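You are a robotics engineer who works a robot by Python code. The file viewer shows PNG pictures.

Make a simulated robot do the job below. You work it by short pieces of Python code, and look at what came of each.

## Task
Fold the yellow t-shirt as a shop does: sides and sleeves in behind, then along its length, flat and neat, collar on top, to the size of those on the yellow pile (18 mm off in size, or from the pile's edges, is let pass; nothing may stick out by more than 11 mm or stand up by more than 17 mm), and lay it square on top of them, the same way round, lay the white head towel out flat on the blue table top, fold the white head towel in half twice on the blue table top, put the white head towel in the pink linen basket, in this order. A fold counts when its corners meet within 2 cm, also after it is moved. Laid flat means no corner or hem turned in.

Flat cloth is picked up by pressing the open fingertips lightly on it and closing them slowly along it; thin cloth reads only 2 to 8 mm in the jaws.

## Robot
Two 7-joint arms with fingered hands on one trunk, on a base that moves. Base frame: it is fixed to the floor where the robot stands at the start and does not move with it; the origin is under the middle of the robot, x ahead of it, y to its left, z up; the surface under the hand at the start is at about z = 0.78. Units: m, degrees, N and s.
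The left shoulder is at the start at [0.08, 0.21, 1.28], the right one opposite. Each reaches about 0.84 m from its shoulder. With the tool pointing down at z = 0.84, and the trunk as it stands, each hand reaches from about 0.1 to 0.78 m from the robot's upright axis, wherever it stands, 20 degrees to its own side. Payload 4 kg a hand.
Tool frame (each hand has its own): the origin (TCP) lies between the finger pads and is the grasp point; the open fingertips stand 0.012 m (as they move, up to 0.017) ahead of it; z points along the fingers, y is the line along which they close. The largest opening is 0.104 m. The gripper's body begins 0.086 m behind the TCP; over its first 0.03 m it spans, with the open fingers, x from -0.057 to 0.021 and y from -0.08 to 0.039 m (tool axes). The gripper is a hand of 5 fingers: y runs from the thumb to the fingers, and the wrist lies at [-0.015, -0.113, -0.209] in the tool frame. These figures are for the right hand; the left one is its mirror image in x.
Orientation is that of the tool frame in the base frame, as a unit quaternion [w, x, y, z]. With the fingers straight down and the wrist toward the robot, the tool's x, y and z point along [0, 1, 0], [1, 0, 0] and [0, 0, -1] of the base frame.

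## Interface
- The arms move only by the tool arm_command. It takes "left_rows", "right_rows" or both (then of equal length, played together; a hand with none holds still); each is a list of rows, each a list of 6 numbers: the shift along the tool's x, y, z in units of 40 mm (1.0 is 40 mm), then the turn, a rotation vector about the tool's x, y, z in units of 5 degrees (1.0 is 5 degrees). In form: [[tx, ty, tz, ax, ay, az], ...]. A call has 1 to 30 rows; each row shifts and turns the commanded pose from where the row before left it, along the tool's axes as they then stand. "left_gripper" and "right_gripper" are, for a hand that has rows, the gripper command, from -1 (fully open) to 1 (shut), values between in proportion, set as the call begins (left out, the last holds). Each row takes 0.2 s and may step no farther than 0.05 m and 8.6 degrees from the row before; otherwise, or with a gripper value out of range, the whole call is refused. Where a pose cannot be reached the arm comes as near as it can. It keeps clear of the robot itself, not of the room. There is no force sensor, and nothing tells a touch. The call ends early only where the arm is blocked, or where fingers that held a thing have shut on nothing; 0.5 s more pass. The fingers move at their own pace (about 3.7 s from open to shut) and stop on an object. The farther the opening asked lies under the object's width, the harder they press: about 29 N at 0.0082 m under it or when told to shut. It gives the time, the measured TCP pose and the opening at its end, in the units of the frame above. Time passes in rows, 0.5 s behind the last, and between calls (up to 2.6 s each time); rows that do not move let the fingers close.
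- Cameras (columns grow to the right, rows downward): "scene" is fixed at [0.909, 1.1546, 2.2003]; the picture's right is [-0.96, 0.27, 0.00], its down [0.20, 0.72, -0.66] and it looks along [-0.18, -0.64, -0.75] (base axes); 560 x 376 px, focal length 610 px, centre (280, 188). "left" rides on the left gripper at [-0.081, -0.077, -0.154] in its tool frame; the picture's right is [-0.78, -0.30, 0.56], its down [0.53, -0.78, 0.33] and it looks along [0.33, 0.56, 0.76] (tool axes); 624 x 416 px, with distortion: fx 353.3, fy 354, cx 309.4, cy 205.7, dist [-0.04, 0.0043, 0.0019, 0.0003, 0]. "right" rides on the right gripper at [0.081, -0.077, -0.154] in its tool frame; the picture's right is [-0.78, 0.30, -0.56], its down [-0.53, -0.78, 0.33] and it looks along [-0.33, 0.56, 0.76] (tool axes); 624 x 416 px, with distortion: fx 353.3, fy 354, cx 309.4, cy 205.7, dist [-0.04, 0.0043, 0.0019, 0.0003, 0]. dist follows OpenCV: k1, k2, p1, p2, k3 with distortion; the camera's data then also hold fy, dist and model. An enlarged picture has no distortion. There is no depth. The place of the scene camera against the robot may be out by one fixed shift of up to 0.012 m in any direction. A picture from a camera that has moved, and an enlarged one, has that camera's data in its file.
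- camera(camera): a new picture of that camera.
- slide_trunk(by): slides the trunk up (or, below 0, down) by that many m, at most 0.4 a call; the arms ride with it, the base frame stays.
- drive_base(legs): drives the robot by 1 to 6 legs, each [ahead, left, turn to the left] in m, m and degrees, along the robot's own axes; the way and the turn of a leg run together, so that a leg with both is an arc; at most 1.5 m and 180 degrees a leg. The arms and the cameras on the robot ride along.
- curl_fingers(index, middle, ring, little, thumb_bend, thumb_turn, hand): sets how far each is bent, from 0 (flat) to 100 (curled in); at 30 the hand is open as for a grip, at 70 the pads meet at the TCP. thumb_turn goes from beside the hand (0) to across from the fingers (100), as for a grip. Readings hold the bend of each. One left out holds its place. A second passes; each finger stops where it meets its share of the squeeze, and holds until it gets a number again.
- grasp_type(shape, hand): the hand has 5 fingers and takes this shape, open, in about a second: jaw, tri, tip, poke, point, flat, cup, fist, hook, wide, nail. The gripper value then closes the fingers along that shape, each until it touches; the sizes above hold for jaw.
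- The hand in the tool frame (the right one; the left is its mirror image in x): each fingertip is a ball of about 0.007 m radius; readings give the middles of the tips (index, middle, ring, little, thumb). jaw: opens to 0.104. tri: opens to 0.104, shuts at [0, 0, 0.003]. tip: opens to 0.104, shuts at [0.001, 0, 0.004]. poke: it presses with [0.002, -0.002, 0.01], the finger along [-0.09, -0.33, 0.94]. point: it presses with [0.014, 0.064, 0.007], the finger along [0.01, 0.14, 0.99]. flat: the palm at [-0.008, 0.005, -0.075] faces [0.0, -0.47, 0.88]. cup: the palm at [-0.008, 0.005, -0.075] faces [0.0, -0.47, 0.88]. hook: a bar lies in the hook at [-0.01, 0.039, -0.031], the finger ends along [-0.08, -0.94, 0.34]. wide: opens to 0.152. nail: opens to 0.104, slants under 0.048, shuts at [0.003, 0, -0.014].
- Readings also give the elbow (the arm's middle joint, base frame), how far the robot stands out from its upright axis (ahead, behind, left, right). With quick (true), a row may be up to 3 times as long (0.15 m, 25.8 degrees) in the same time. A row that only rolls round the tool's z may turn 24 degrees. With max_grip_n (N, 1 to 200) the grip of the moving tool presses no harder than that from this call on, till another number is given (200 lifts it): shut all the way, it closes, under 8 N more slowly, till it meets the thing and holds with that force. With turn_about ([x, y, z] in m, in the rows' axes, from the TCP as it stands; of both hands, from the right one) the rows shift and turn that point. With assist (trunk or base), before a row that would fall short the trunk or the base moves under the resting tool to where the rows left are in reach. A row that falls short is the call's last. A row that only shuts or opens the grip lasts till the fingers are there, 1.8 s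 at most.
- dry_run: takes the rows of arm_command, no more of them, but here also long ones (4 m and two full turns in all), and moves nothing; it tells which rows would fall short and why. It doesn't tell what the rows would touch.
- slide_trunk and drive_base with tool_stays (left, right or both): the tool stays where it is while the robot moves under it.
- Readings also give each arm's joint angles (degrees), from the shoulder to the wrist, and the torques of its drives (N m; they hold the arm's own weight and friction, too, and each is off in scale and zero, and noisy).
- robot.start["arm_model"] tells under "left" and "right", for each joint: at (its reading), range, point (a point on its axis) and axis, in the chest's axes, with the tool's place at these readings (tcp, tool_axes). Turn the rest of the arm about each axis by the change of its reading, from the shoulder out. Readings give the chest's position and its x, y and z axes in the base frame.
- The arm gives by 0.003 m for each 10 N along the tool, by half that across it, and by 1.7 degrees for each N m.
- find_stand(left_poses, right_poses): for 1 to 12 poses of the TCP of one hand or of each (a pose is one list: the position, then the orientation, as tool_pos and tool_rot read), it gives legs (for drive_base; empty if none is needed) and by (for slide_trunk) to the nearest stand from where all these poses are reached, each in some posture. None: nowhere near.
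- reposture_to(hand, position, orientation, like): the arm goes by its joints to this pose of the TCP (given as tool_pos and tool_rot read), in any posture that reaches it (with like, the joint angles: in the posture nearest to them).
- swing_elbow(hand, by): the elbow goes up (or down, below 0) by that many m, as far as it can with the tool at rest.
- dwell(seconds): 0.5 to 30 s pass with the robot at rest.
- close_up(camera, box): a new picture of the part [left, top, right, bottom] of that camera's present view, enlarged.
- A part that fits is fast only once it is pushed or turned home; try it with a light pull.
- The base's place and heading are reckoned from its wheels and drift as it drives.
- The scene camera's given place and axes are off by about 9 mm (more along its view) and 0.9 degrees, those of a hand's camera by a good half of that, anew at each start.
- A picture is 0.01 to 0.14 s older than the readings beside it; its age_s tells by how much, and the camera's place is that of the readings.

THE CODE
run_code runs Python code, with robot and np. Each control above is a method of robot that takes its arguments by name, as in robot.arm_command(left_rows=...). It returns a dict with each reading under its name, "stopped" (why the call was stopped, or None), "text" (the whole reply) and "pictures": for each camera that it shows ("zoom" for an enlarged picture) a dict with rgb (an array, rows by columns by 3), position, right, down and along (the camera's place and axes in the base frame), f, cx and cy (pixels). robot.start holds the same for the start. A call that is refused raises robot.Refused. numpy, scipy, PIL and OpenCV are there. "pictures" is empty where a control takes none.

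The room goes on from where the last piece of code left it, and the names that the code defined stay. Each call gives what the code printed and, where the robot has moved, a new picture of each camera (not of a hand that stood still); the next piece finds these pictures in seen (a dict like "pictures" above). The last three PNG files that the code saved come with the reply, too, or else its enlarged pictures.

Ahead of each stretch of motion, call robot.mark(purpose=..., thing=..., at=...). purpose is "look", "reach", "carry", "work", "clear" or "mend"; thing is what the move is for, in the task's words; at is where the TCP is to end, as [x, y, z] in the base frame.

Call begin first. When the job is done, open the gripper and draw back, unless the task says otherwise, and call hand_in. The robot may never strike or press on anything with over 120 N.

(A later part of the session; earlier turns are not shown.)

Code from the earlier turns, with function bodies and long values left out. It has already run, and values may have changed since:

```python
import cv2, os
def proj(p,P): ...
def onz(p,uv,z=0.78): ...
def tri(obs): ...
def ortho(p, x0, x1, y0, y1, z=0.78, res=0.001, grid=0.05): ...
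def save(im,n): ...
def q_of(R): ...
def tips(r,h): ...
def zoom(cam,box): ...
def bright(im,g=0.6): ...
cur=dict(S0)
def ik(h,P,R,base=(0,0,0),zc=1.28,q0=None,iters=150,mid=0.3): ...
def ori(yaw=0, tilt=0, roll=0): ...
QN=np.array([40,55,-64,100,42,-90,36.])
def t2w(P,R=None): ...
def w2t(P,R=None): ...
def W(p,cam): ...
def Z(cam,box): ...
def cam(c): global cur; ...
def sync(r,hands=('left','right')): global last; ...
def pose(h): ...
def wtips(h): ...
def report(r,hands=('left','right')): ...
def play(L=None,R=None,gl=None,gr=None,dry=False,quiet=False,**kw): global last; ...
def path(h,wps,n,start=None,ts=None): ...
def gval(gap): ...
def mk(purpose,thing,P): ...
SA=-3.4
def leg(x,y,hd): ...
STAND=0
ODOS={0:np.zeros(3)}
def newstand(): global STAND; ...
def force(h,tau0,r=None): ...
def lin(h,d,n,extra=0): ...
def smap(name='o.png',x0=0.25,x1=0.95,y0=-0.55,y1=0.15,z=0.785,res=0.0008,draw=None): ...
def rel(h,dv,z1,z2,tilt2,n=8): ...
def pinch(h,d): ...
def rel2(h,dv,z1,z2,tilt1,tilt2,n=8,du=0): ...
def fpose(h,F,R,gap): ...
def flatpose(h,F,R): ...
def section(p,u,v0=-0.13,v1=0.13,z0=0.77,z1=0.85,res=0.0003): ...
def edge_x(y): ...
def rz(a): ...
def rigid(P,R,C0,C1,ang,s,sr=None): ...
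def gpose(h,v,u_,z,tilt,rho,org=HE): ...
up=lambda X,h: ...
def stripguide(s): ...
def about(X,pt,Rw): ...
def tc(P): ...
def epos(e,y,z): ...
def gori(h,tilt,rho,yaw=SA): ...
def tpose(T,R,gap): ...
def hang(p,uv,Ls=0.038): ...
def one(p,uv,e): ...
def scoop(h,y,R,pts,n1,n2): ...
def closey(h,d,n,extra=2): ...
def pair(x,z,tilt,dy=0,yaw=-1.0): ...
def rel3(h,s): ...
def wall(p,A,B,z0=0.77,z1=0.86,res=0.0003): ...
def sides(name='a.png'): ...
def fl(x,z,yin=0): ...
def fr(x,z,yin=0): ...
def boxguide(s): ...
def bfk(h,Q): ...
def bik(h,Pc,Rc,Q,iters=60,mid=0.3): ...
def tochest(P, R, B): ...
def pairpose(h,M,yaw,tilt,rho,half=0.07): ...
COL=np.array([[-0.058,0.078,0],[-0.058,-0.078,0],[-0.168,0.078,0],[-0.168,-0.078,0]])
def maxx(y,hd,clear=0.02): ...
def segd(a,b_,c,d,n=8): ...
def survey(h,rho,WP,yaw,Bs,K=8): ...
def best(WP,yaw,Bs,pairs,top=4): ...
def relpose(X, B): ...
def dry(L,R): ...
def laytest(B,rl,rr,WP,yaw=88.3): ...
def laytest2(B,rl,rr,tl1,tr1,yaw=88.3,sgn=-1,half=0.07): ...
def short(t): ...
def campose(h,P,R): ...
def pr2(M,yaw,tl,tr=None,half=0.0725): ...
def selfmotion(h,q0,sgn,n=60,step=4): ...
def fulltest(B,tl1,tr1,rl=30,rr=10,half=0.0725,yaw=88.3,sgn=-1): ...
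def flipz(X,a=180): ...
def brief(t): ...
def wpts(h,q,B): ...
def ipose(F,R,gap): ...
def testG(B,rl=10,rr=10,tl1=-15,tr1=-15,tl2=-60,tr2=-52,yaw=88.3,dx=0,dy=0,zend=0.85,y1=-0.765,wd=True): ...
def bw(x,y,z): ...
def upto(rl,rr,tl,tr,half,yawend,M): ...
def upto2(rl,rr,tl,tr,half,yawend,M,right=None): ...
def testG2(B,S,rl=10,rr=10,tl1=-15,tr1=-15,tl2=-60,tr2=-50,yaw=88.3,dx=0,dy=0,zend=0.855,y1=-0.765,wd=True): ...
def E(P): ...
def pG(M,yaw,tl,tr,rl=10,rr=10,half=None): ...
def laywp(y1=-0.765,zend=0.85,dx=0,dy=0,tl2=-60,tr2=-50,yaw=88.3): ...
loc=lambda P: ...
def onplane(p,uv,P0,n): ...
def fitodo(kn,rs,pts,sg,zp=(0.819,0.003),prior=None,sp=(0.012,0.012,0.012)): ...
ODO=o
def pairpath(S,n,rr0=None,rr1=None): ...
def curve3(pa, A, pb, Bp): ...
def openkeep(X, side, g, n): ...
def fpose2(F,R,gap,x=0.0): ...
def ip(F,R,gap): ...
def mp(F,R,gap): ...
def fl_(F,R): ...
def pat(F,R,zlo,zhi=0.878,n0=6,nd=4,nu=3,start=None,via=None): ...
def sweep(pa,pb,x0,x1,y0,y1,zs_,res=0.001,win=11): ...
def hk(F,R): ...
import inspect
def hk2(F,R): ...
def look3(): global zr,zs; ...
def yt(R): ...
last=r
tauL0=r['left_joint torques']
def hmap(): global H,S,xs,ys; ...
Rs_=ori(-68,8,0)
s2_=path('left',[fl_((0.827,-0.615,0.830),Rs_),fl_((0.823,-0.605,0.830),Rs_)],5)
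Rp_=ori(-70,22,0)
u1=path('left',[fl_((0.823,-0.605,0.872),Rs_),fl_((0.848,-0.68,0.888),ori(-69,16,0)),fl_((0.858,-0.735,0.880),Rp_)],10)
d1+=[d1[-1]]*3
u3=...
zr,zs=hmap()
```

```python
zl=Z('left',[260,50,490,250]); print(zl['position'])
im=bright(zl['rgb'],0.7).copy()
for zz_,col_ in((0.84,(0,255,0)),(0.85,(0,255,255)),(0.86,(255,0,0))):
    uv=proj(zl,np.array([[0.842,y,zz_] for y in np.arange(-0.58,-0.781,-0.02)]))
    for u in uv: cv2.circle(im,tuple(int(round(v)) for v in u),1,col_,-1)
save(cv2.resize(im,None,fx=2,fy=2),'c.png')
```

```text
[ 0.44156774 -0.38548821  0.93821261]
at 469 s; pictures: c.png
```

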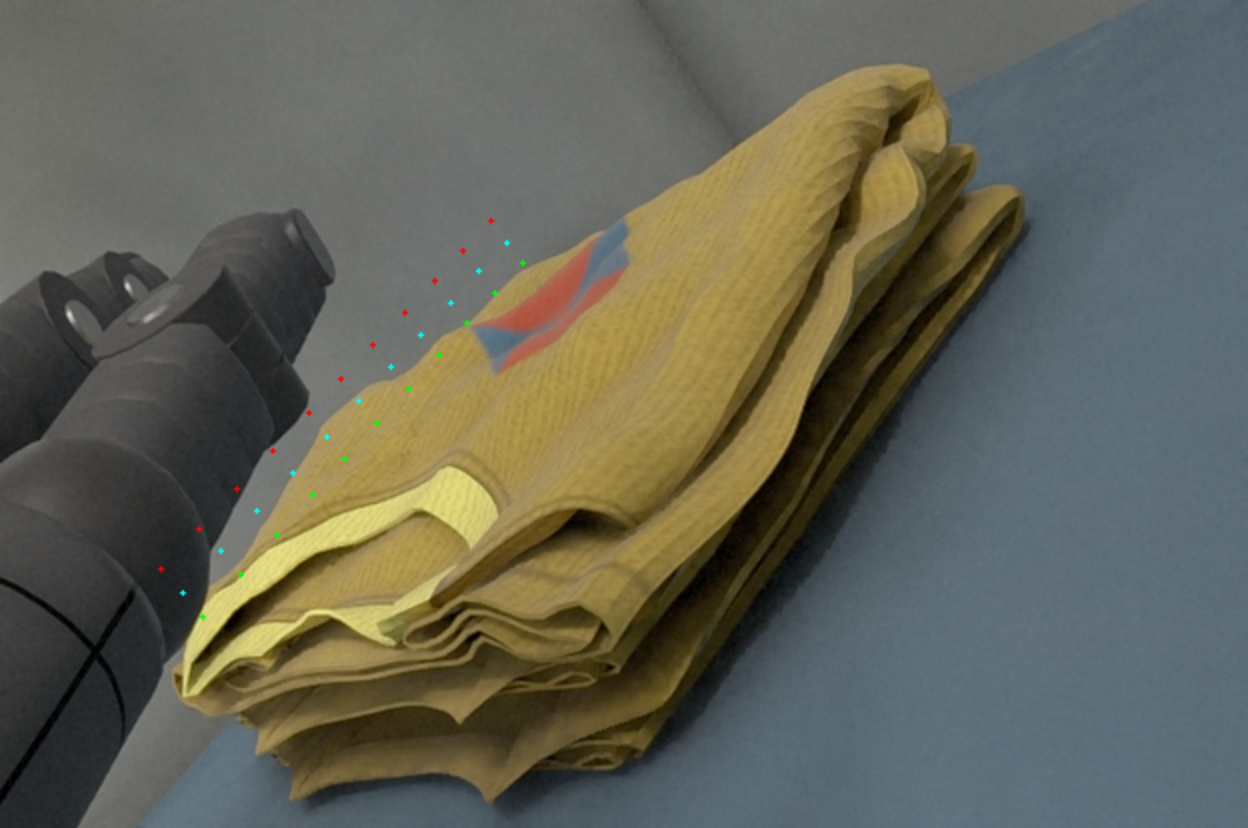

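```python
Rq=ori(-38,10,0)
a1=path('left',[fl_((0.78,-0.62,0.90),ori(-42,18,0)),fl_((0.826,-0.668,0.872),Rq)],9)
d1=path('left',[fl_((0.828,-0.668,0.848),Rq),fl_((0.838,-0.668,0.843),Rq),fl_((0.852,-0.668,0.841),Rq)],9,start=a1[-1])
u3=path('left',[fl_((0.855,-0.668,0.88),Rq),fl_((0.76,-0.58,0.93),ori(-45,26,0)),fl_((0.66,-0.50,0.93),ori(-50,35,0))],12,start=d1[-1])
print(brief(dry(a1+d1+u3,None)))
mk('mend','yellow t-shirt',d1[-1][0])
r=play(a1+d1,None); print(wtips('left').round(3))
mk('clear','yellow t-shirt',u3[-1][0])
r=play(u3,None)
zr,zs=hmap()
save(bright(ortho(zr,0.62,0.92,-0.83,-0.51,z=0.835,res=0.0004,grid=0.02),0.8),'b.png'); save(cv2.resize(bright(zs['rgb'],0.7),None,fx=2,fy=2),'a.png')
def side():
    zl=Z('left',[260,50,490,250]); im=bright(zl['rgb'],0.7).copy()
    for zz_,col_ in((0.84,(0,255,0)),(0.85,(0,255,255)),(0.86,(255,0,0))):
        for u in proj(zl,np.array([[0.842,y,zz_] for y in np.arange(-0.58,-0.781,-0.02)])): cv2.circle(im,tuple(int(round(v)) for v in u),1,col_,-1)
    save(cv2.resize(im,None,fx=2,fy=2),'c.png')
side()
```

```text
OK
t 473.4 stopped None base [0.222, -0.4928, 14.5] chest z 1.1695
left [ 0.7655 -0.6145  0.8042] err mm [0.2 0.1 0.7] deg 0.2 gap 0.0 q [-45, 39, -2, 61, 7, -52, -8] elb [ 0.4  -0.35  0.92]
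[[ 0.829 -0.68   0.845]
 [ 0.852 -0.668  0.842]
 [ 0.858 -0.646  0.846]
 [ 0.854 -0.614  0.852]
 [ 0.778 -0.675  0.86 ]]
t 476.4 stopped None base [0.222, -0.4928, 14.5] chest z 1.1695
left [ 0.6019 -0.4487  0.8538] err mm [-0.7  0.5  0.5] deg 0.5 gap 0.0 q [-25, -10, 7, 112, 59, -55, -61] elb [ 0.17 -0.26  0.88]
       563  575  587  599  611  623  635  647  659  671  683  695  707  719  731  743  755  767  779  791
0.867    .  823  824  833  839  829  828  826  825  830  830  830  832  829  825  847  840  835  832  827
0.857    .  848  823  841  841  840  841  840  837  833  848  846  859  853  851  847  840  836  832  830
0.847  841    .  848  845  843  842  844  855  856  854  853  861  857  853  851  843  837  835  831  831
0.837  838  842  843  843  844  863  855  868  858  854  852  847  844  855  849  842  842  835  834  834
0.827  832  835  843  844  844  842    .  845  858  855  851  846  844  841  849  841  843  836  835  835
0.817  833  835  837  843  843  842    .  844    .  855  855  848  845  844  842  838  843  837  834  834
0.807  833  833  867  838  841  841  839    .    .    .  846  848  849    .  842  838  833  838  835  833
0.797  865  865  867  837  836  838  837  861    .  845  843  845  848  846    .  837  839  837  835  834
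0.787  868  865  867  868  834  834  836  836    .  846  845  843  842  844  842  835  839  836  834  831
0.777    .  820  868  868  834  834  837  837  847  847  847  843  841  841  843  841  839  837  833  828
0.767    .  820  868  868  835  835  838  839  840  843  845  843  842  852  849  848    .    .    .  826
0.757    .    .  862  828  831  835  838  839  840  841  840  841  845  847  847  849  847    .    .  825
0.747  828  828  857  828  829  833  836    .  842  842  841  842  847  850  848  848  845  842    .  830
0.737  848  853  832  829  831  831  833    .    .  843  843  843  846  850  849  846  844  838  836  835
0.727    .  837  834  831  831  831    .    .    .  847  844  844  846  849  848  845  844  840  836  838
0.717  835  841  836  832  831  830    .    .  850  841  845  845  846  845  850  846  844  843  841  841
0.707  835    .  838  833  832  832  837    .  841  839    .    .  844  845  850  850  845  843  841  841
0.697  836  837  838  838  835  833  868    .  839  839    .    .    .  847    .  851  850    .  839  840
0.687  836  838  839  839  838  834  831  841  837  841  862  868  868  850  860  852  847  842  841  841
0.677  852    .  839  838  834  824  845  820  825  836  846  841  847  838  841  838  834  841  840  841
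0.667    .    .    .    .    .    .    .    .    .    .  868  820  841  837  836  837  833  841  839  840
0.657    .    .    .    .    .    .    .    .  847  838  868  822  843  837  836  837  834  840  839  836
at 476 s; pictures: scene, b.png, a.png, c.png
```

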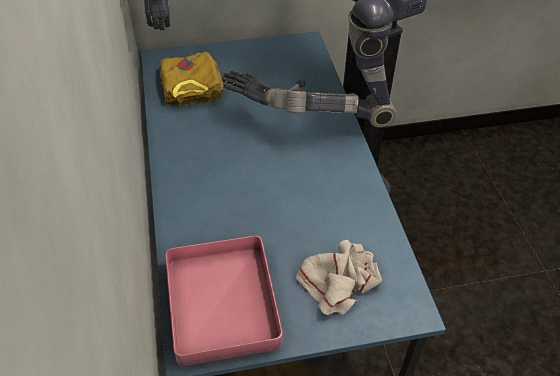

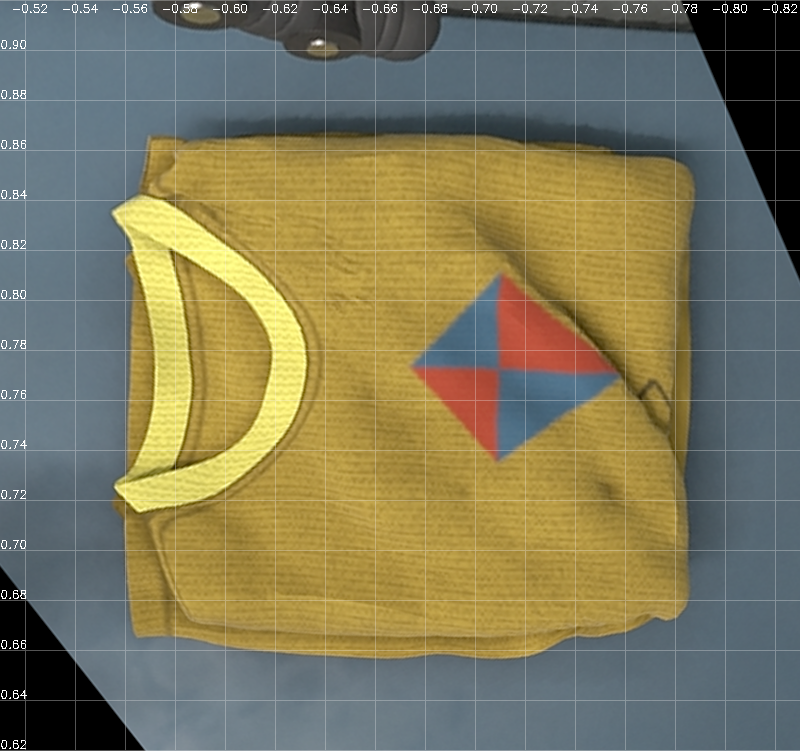

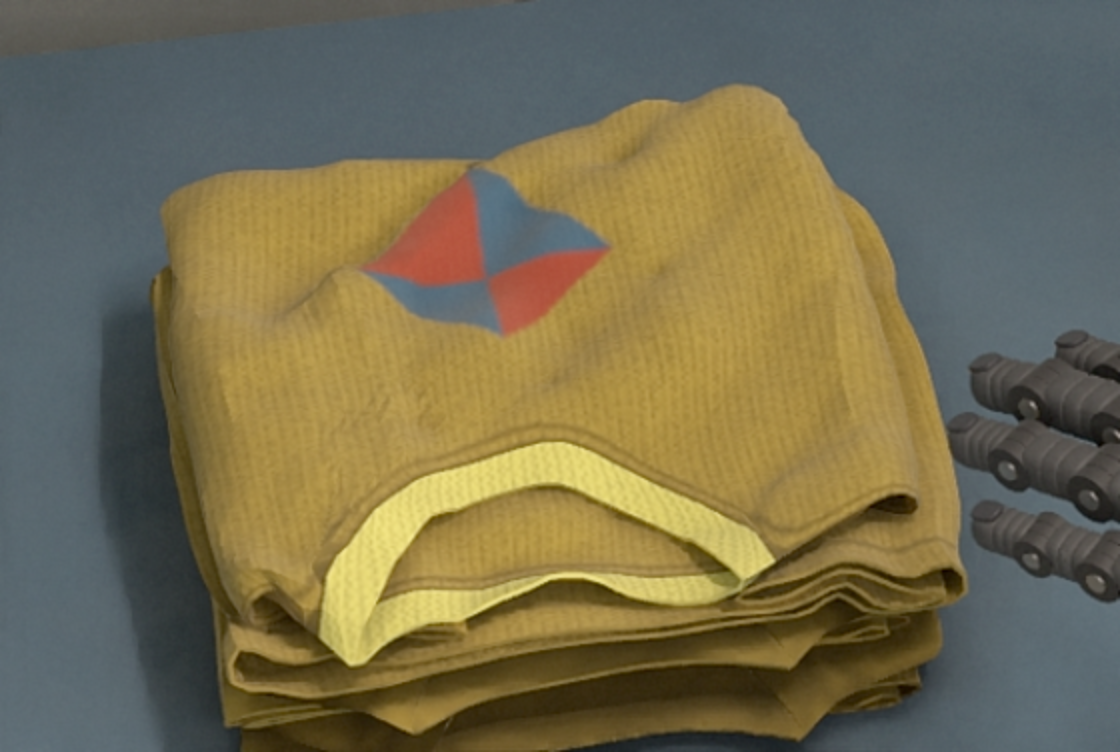

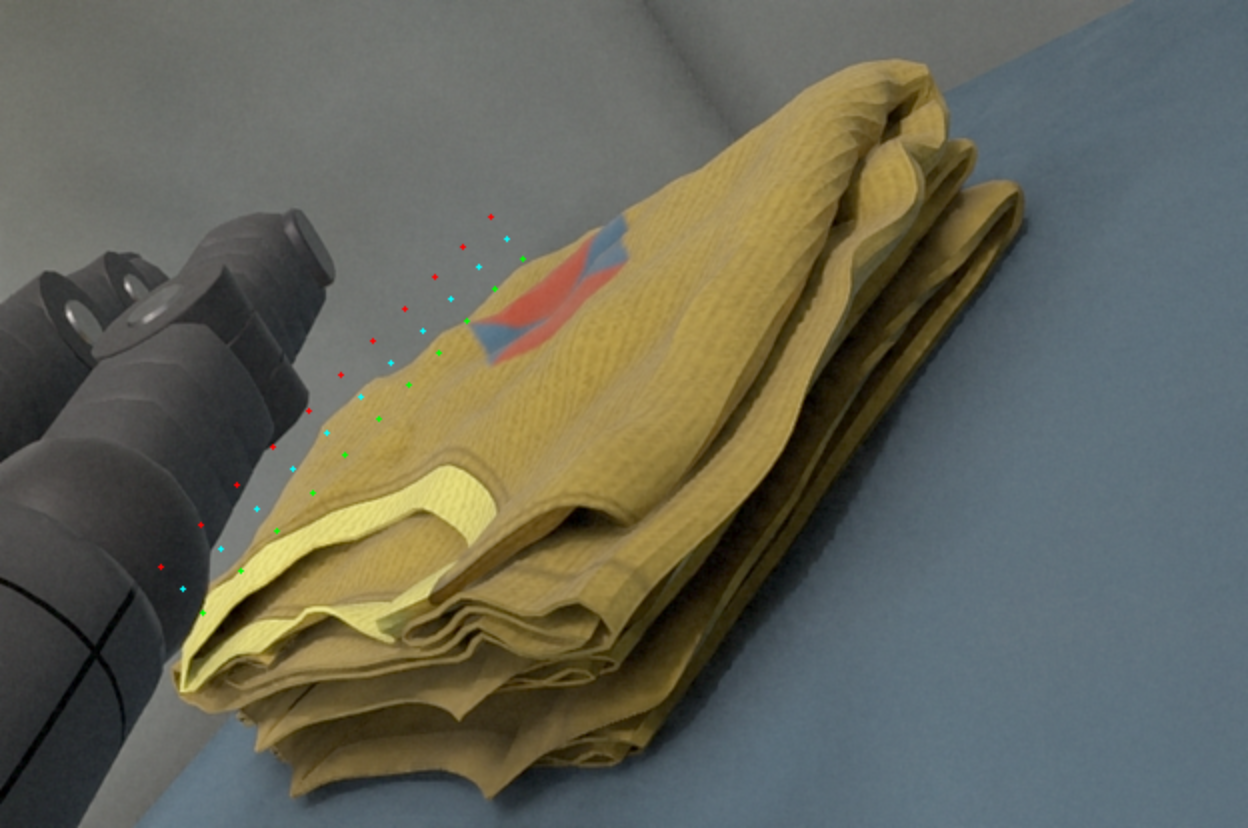

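```python
zt=Z('scene',[285,230,395,325]); save(cv2.resize(bright(zt['rgb'],0.9),None,fx=2.2,fy=2.2,interpolation=cv2.INTER_CUBIC),'a.png')
im=smap('o.png',0.33,0.67,0.08,0.46,z=0.80,res=0.0004)
print(zt['rgb'].shape)
```

```text
(376, 560, 3)
at 476 s; pictures: a.png, o.png
```

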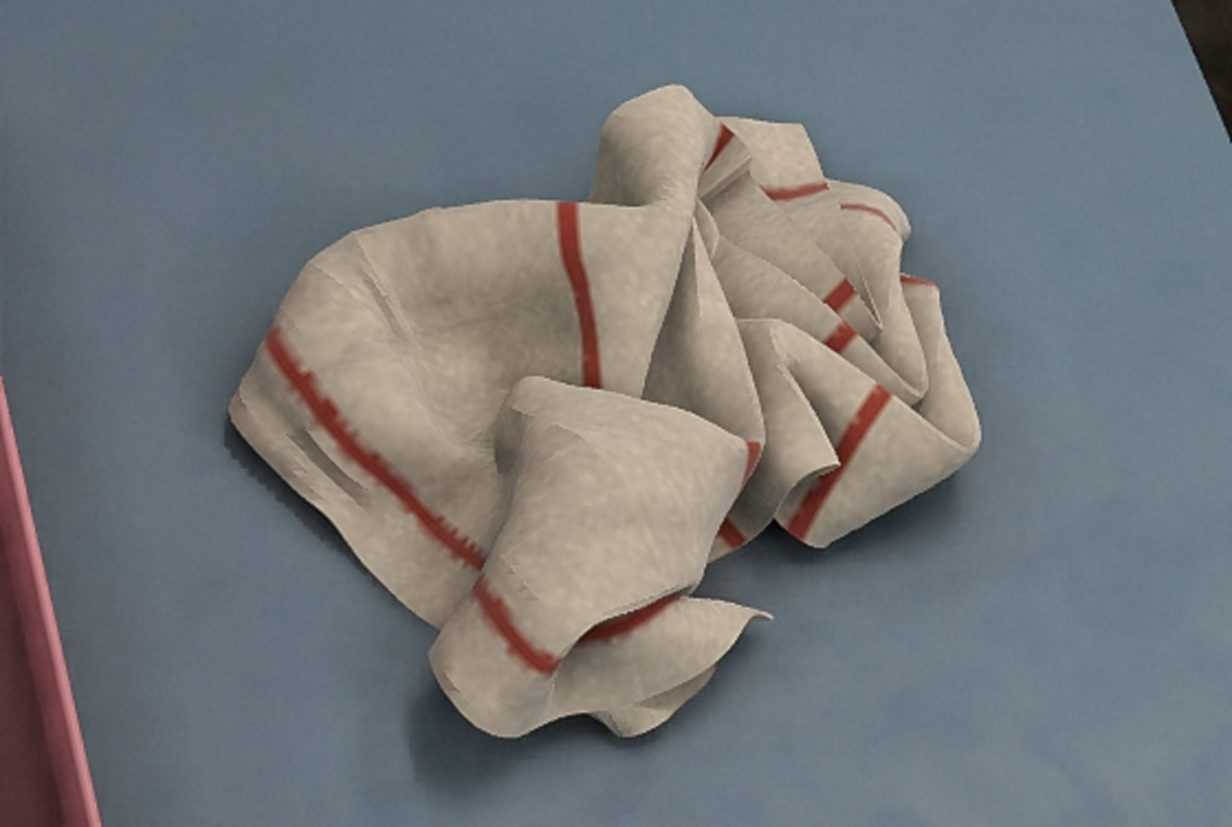

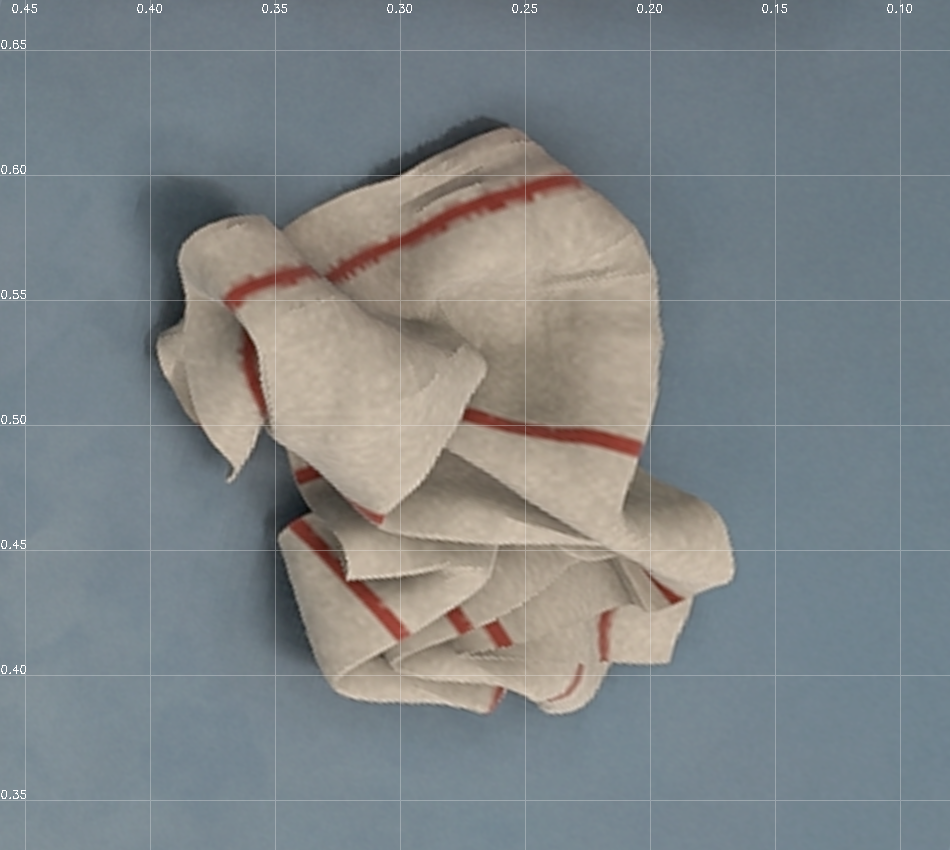

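```python
print(maxx(0.22,-3.4),COL)
mk('reach','white head towel',[0.45,0.37,0.97])
r=robot.slide_trunk(by=0.11); sync(r)
lg=leg(0.02,0.22,SA); print(lg)
r=robot.drive_base(legs=[lg]); sync(r); newstand(); report(r)
print(pose('left')[0],pose('right')[0])
```

```text
0.29764885897913546 [[-0.058  0.078  0.   ]
 [-0.058 -0.078  0.   ]
 [-0.168  0.078  0.   ]
 [-0.168 -0.078  0.   ]]
[-0.14429960205541845, 0.7358133237507878, -17.91315829981322]
t 482.8 stopped None base [0.0043, 0.2093, -2.2] chest z 1.2794
left [0.3801 0.1359 0.9638] err mm [0. 0. 0.] deg 0.0 gap 0.0 q [-26, -10, 8, 112, 59, -54, -60] elb [0.03 0.44 0.99]
right [ 0.5245 -0.1529  1.1739] err mm [0. 0. 0.] deg 0.0 gap 0.0216 q [41, 89, -57, 62, -103, 115, 128] elb [ 0.28 -0.23  1.27]
[0.38005033 0.13587233 0.9638    ] [ 0.52451665 -0.1528945   1.1739    ]
at 483 s; pictures: scene, right, left
```

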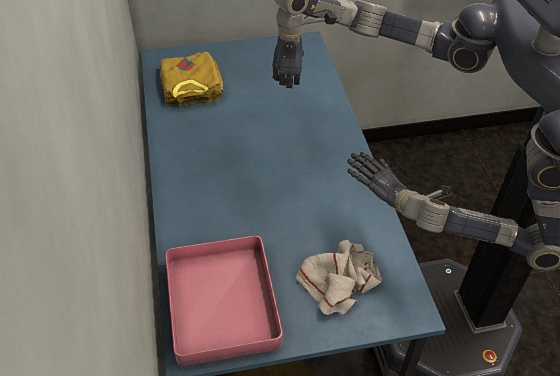

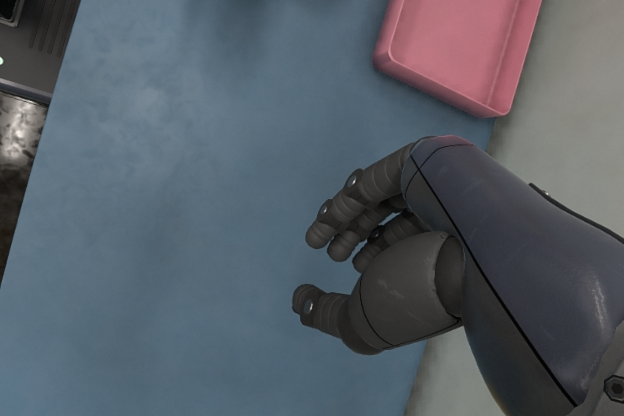

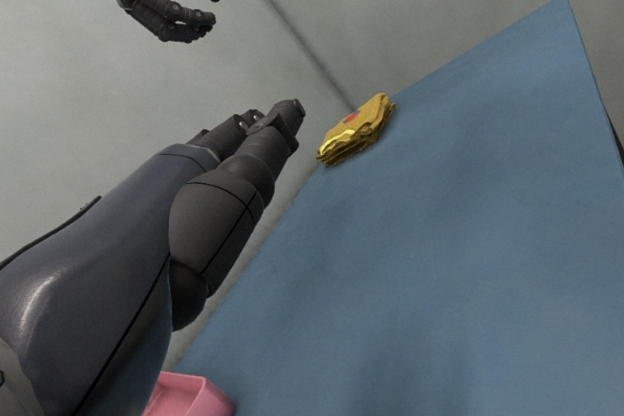

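```python
def tipzoom(h,half=22,name=None):
    T=wtips(h); u=proj(W(cur['scene'],'scene'),T).mean(0)
    raw=zoom('scene',[max(0,u[0]-half*1.5),max(0,u[1]-half),min(560,u[0]+half*1.5),min(376,u[1]+half)]); p=W(raw,'scene')
    im=bright(raw['rgb'],0.6).copy(); uv=proj(p,T)
    rad=0.007*p['f']/np.linalg.norm(T[0]-p['position'])
    for q_ in uv: cv2.circle(im,tuple(int(round(v)) for v in q_),int(rad),(255,0,0),1)
    print(h,uv.round(0).tolist(),'rad',round(rad,1))
    return raw,im
cam('scene')
rsl,i1=tipzoom('left',30); rsr,i2=tipzoom('right',30)
save(cv2.resize(np.vstack([i1,i2]),None,fx=1.6,fy=1.6),'a.png')
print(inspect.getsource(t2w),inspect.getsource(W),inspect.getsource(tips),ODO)
```

```text
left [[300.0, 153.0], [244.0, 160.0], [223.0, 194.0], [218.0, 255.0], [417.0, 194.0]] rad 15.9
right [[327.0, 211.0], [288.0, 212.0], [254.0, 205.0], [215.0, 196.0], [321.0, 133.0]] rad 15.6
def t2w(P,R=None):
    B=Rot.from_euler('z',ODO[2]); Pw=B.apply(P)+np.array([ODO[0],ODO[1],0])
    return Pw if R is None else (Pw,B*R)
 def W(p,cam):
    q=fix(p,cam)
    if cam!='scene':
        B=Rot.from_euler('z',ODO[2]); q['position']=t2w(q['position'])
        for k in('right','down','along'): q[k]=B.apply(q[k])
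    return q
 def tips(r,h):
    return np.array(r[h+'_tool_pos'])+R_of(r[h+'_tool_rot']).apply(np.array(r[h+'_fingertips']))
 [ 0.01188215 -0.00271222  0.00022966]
at 483 s; pictures: a.png
```

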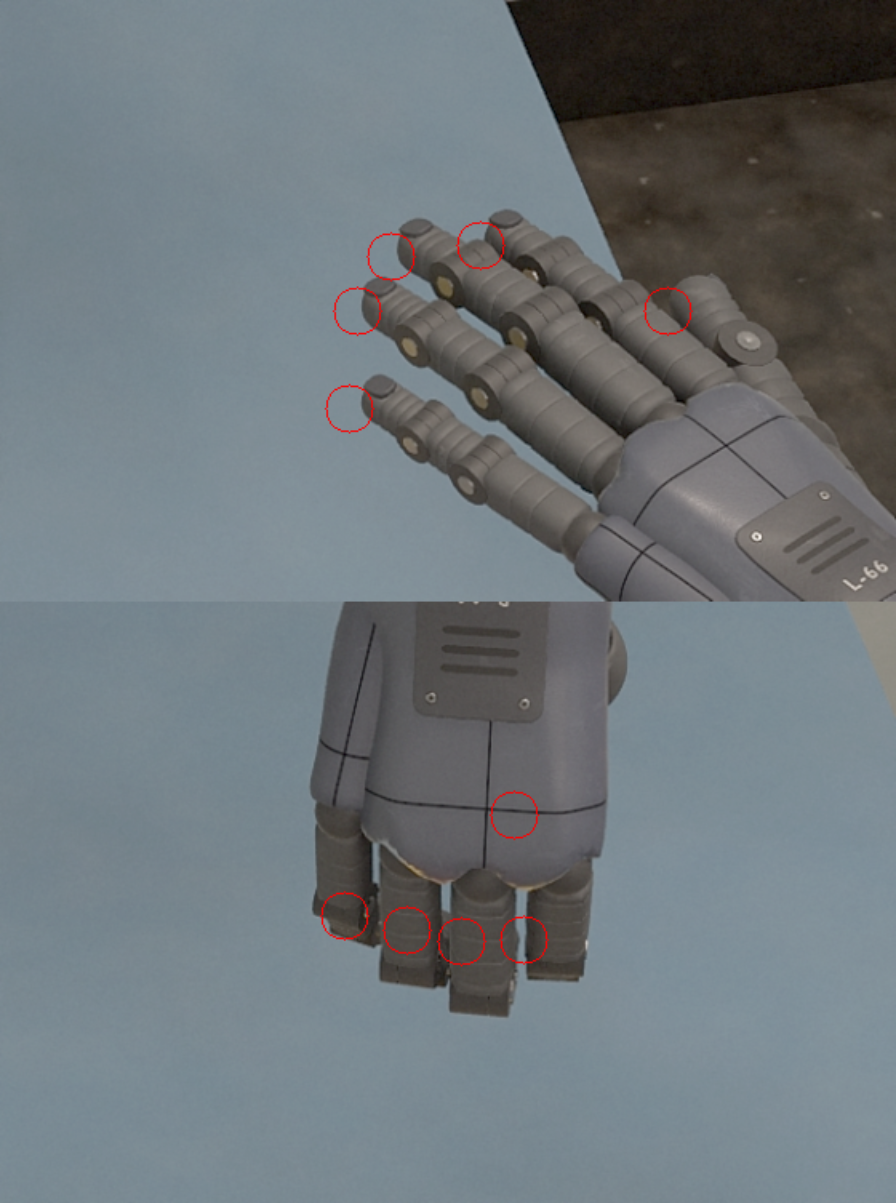

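```python
Tt=tips(last,'left'); knL=list(zip(Tt,np.array([(317.5,145.6),(262.5,152),(239,188),(238,248),(436,187)])))
rr_=zoom('right',[360,0,560,140]); rl_=zoom('left',[300,80,410,180]); rs_=zoom('scene',[150,225,300,325]); rs2_=zoom('scene',[155,45,235,110])
save(np.vstack([bright(rr_['rgb'],0.8),bright(rl_['rgb'],0.7)]),'a.png'); save(np.vstack([bright(rs_['rgb'],0.8),bright(rs2_['rgb'],0.7)]),'b.png')
fitodo(knL,rsl,{}, {}, sp=(0.02,0.02,0.012))
```

```text
res [ 0.1  0.  -0.   0.2  0.5 -0.2 -0.3 -0.1 -0.2  0.1 -0.5 -0.1  0. ]
ODO [ 2.9 -5.1  0.8] {}
at 483 s; pictures: a.png, b.png
```

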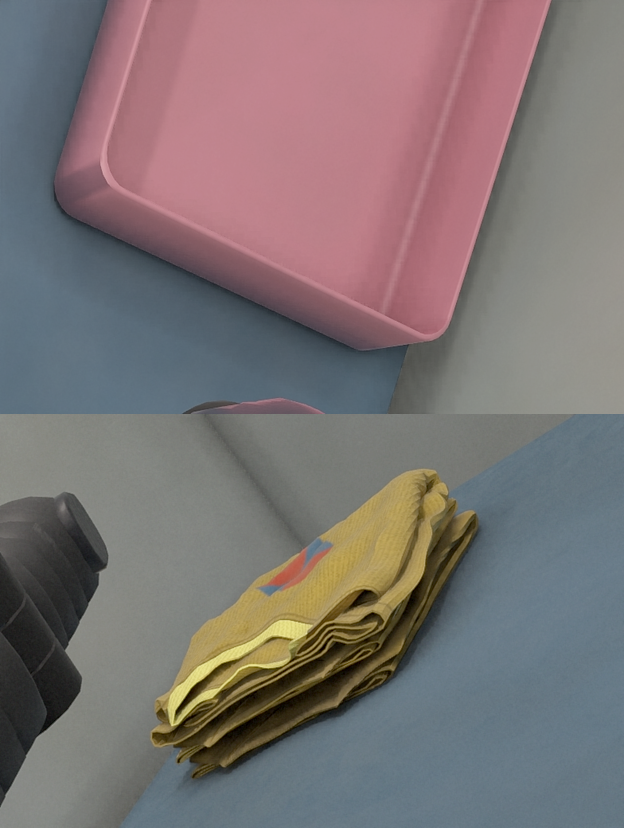

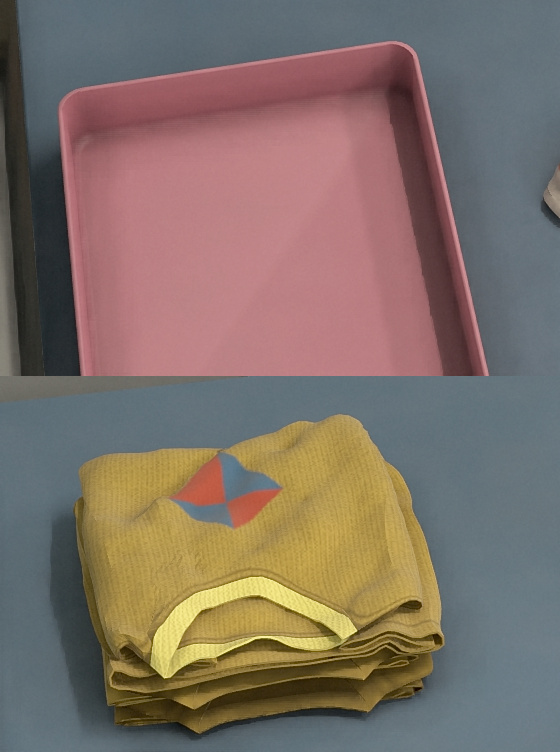

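```python
pts={'tip':[('scene',rs2_,np.array((165,302.))),('left',rl_,np.array((174,311.)))],'kite':[('scene',rs2_,np.array((234,152.))),('left',rl_,np.array((268,180.)))]}
x=fitodo(knL,rsl,pts,{'tip':3,'kite':4},zp=(0.839,0.008),sp=(0.02,0.02,0.012))
ODO[:]=x; ODOS[STAND]=x.copy()
print(tri([(W(rr_,'right'),(107,185)),(W(rs_,'scene'),(410,46))]), tri([(W(rr_,'right'),(440,337)),(W(rs_,'scene'),(64,97))]))
print(pose('left')[0],pose('right')[0])
```

```text
res [-0.   0.1 -0.1  0.3  0.5 -0.1 -0.2  0.  -0.3 -0.   0.3 -0.5 -0.4  0.3 -1.4 -0.3  0.4  0.3 -0.3  0.9 -0.5 -0.2  0.6]
ODO [ 3.5 -7.5  6.9] {'tip': array([ 0.8313, -0.5616,  0.8275]), 'kite': array([ 0.7712, -0.6715,  0.8461])}
(array([0.69109892, 0.11760874, 0.83349968]), [0.005051042875052323, 0.005051042875052543]) (array([0.94797842, 0.10468798, 0.83648338]), [0.0011497707545874316, 0.0011497707545874178])
[0.37076331 0.13356655 0.9638    ] [ 0.51714967 -0.1542317   1.1739    ]
at 483 s; pictures: none, as the robot has not moved
```

```python
A=path('left',[(np.array([0.42,0.28,0.99]),ori(-35,25,0)),(np.array([0.455,0.385,0.955]),ori(-10,8,0))],11)
print(brief(dry(A,None)))
PRw=(np.array([0.385,0.12,0.98]),ori(35,8,0))
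b=last['robot x, y, heading']
Pt_,Rt_=w2t(*PRw); q,e,ea,el=ik('right',Pt_,Rt_,b,last['chest position'][2],QN,iters=100); print(q.round(0),e,ea,el)
print(QN)
```

```text
OK
[  69.   41. -103.  127.   29.  -67.   19.] 1.1857187100668868e-16 2.337916936541157e-14 [ 0.11966754 -0.1988895   1.05707876]
[ 40.  55. -64. 100.  42. -90.  36.]
at 483 s; pictures: scene
```

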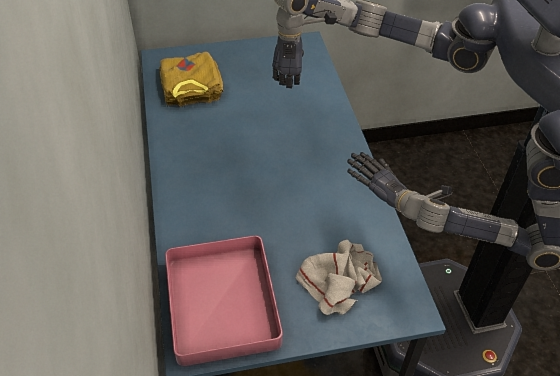

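```python
mk('reach','white head towel',A[-1][0])
r=robot.grasp_type(shape='jaw',hand='left'); last=r
r=play(A,None,gl=gval(0.07))
PRw=(np.array([0.385,0.09,0.99]),ori(38,8,0)); Pt_,Rt_=w2t(*PRw)
mk('reach','white head towel',PRw[0])
r=robot.reposture_to(hand='right',position=[float(v) for v in Pt_],orientation=[float(v) for v in q_of(Rt_)],like=[60,45,-95,122,30,-70,19]); sync(r,['right']); report(r)
r=robot.grasp_type(shape='jaw',hand='right'); last=r
```

```text
t 486.8 stopped None base [0.0043, 0.2094, -2.2] chest z 1.2794
left [0.4549 0.3846 0.955 ] err mm [-0.1 -0.4  0. ] deg 0.3 gap 0.0691 q [-11, -1, 18, 121, 12, -76, -13] elb [0.06 0.41 0.98]
t 492.1 stopped None base [0.0043, 0.2094, -2.2] chest z 1.2792
left [0.455  0.3841 0.9547] err mm [ 0.  -0.9 -0.3] deg 0.3 gap 0.0691 q [-11, -1, 18, 121, 11, -76, -13] elb [0.07 0.41 0.98]
right [0.3858 0.0901 0.99  ] err mm [0. 0. 0.] deg 0.0 gap 0.0216 q [74, 45, -101, 128, 39, -65, 11] elb [ 0.1  -0.22  1.07]
at 493 s; pictures: scene, right, left
```

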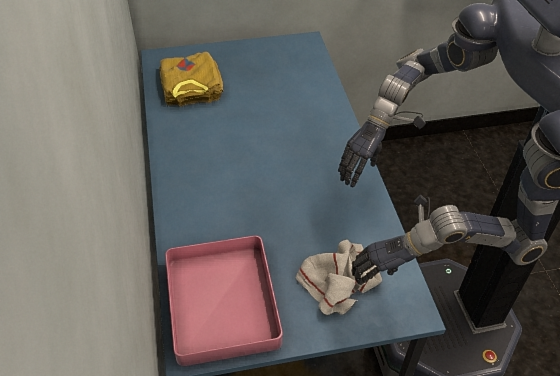

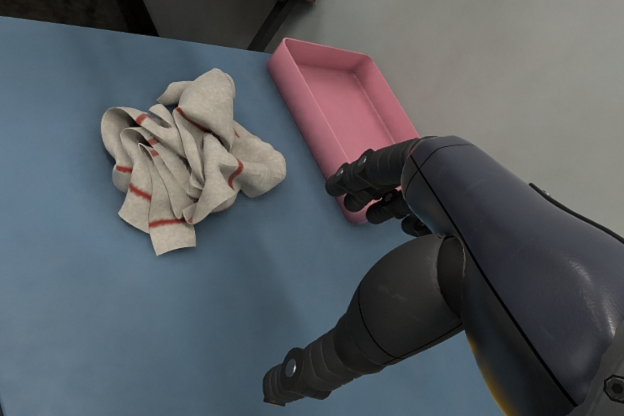

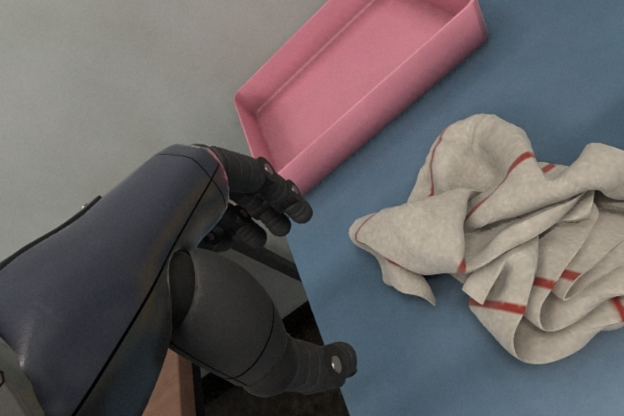

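```python
cam('left');cam('right');cam('scene')
zl=Z('left',[330,100,624,380]); zr=Z('right',[85,55,300,270])
save(cv2.resize(bright(zl['rgb'],1.0),None,fx=2,fy=2,interpolation=cv2.INTER_CUBIC),'a.png'); save(cv2.resize(bright(zr['rgb'],0.9),None,fx=2,fy=2,interpolation=cv2.INTER_CUBIC),'b.png')
zr2=Z('right',[95,130,225,265]); save(cv2.resize(bright(zr2['rgb'],0.9),None,fx=2,fy=2,interpolation=cv2.INTER_CUBIC),'c.png')
print(zl['position'],zr['position'])
```

```text
[0.34647717 0.3199385  1.0991147 ] [0.25533998 0.09460674 1.13145355]
at 496 s; pictures: a.png, b.png, c.png
```

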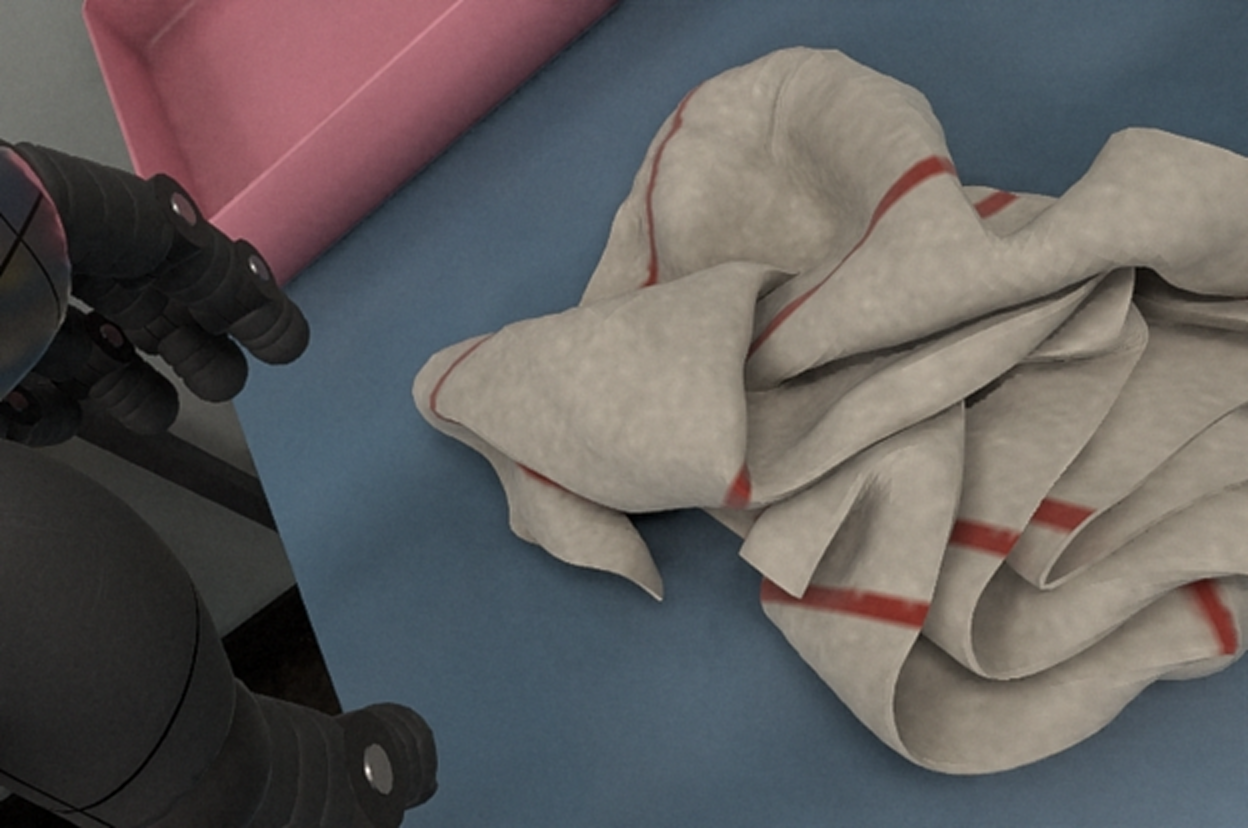

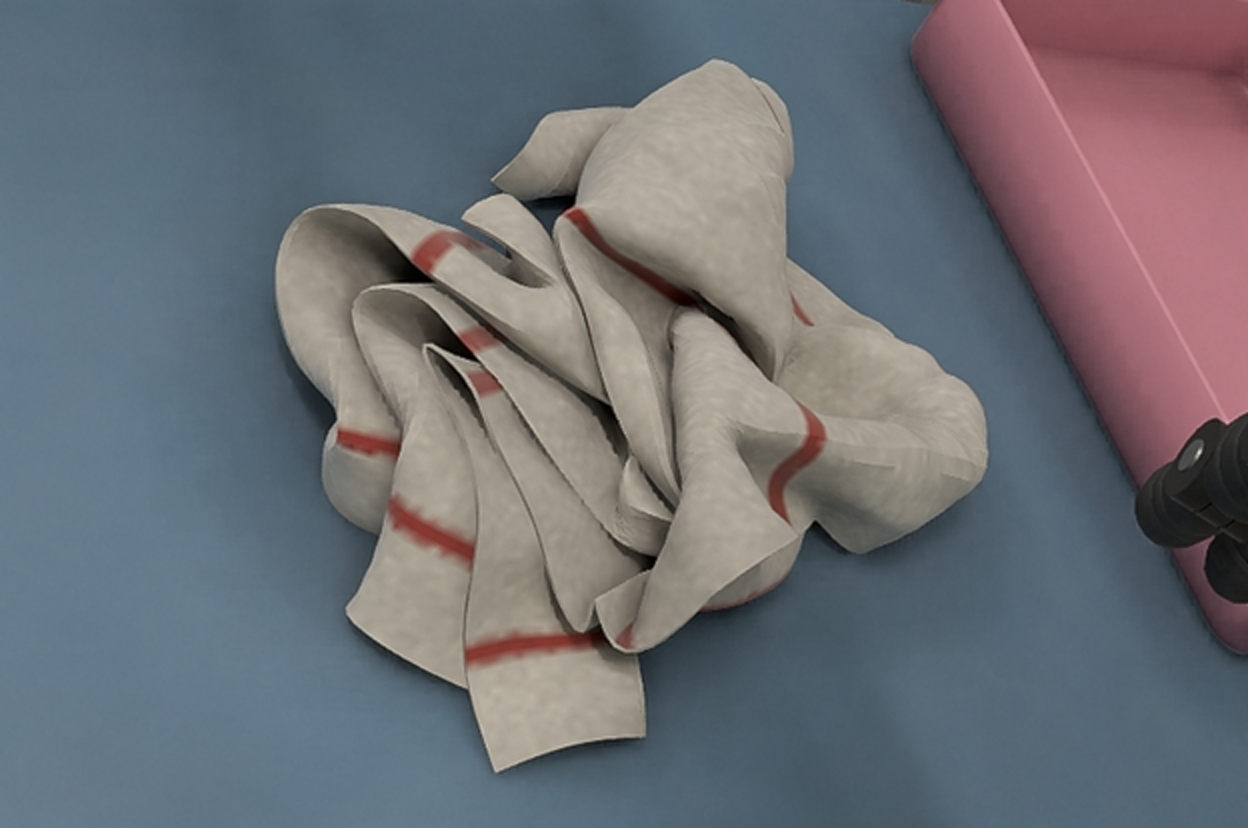

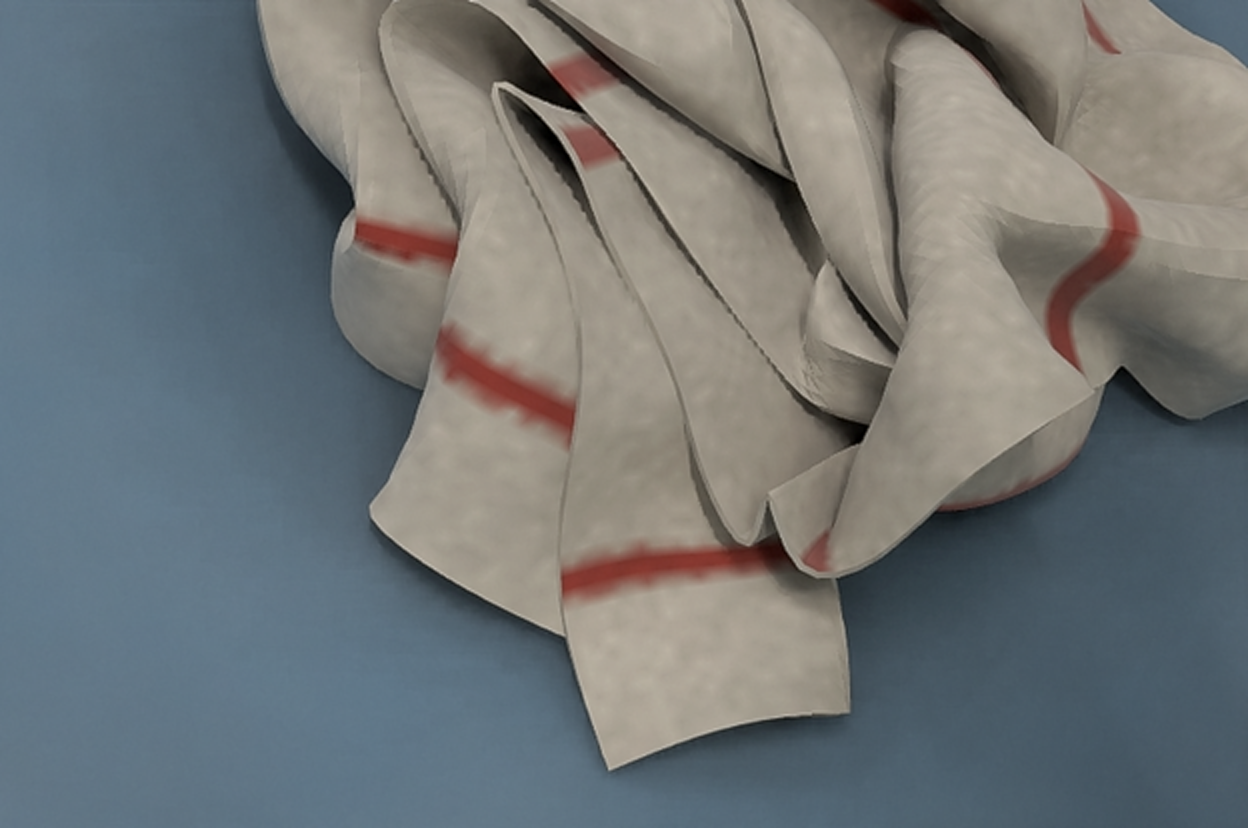

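```python
def T3(*o):
    X,e=tri(list(o)); return X.round(4),np.round(np.array(e)*1000,1)
S_=lambda u,v:(zt,(u/2.2,v/2.2)); L_=lambda u,v:(zl,(u/2,v/2)); R_=lambda u,v:(zr,(u/2,v/2))
print('C1',T3(S_(772,617),L_(661,600),R_(492,178)))
print('C1 edge knee',T3(L_(512,528),R_(545,115)))
print('C2',T3(S_(803,124),R_(497,770)))
print('C2b',T3(S_(720,117),R_(645,737)))
print('C2 stripe',T3(S_(828,186),R_(468,657)))
print('C3',T3(S_(838,465),L_(803,597),R_(463,218)))
print('fold tip',T3(S_(908,235),R_(347,610)))
print('high',T3(S_(675,86),R_(795,535)))
print('hook',T3(S_(727,130),R_(625,640)))
print('stripe top',T3(S_(755,447),L_(738,500),R_(572,213)))
```

```text
C1 (array([0.473 , 0.3621, 0.7869]), array([0.6, 0.3, 0.5]))
C1 edge knee (array([0.5132, 0.3901, 0.7864]), array([8.7, 8.7]))
C2 (array([0.3971, 0.1788, 0.7788]), array([0.5, 0.5]))
C2b (array([0.4296, 0.1735, 0.7902]), array([4.6, 4.6]))
C2 stripe (array([0.4002, 0.2093, 0.7852]), array([0.6, 0.6]))
C3 (array([0.4423, 0.3288, 0.8116]), array([0.5, 0.8, 0.6]))
fold tip (array([0.3794, 0.232 , 0.7806]), array([0., 0.]))
high (array([0.4607, 0.1987, 0.8508]), array([5.9, 5.9]))
hook (array([0.4319, 0.1943, 0.8068]), array([0.1, 0.1]))
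stripe top (array([0.469 , 0.3231, 0.8216]), array([0.6, 1.6, 1.2]))
at 496 s; pictures: none, as the robot has not moved
```

```python
for uv,z_ in [((347,610),0.781),((465,685),0.781),((497,770),0.780),((645,737),0.781),((645,737),0.787),((640,660),0.787),((468,657),0.785),((590,640),0.787)]:
    print(uv,onz(zr,(uv[0]/2,uv[1]/2),z_).round(4))
save(bright(ortho(zr2,0.35,0.49,0.14,0.28,z=0.782,res=0.0002,grid=0.02),0.9),'a.png')
save(bright(ortho(zt,0.35,0.49,0.14,0.28,z=0.782,res=0.0002,grid=0.02),0.9),'b.png')
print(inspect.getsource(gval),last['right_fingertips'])
```

```text
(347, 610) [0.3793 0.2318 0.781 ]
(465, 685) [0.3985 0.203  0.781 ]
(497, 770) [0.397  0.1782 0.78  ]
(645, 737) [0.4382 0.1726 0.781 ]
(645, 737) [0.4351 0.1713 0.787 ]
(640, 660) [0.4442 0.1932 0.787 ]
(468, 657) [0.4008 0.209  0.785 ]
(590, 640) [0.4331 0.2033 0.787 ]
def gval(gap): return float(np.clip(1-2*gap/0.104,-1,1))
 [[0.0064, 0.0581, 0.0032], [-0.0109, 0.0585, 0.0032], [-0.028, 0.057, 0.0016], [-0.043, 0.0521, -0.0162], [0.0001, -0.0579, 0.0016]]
at 496 s; pictures: a.png, b.png
```

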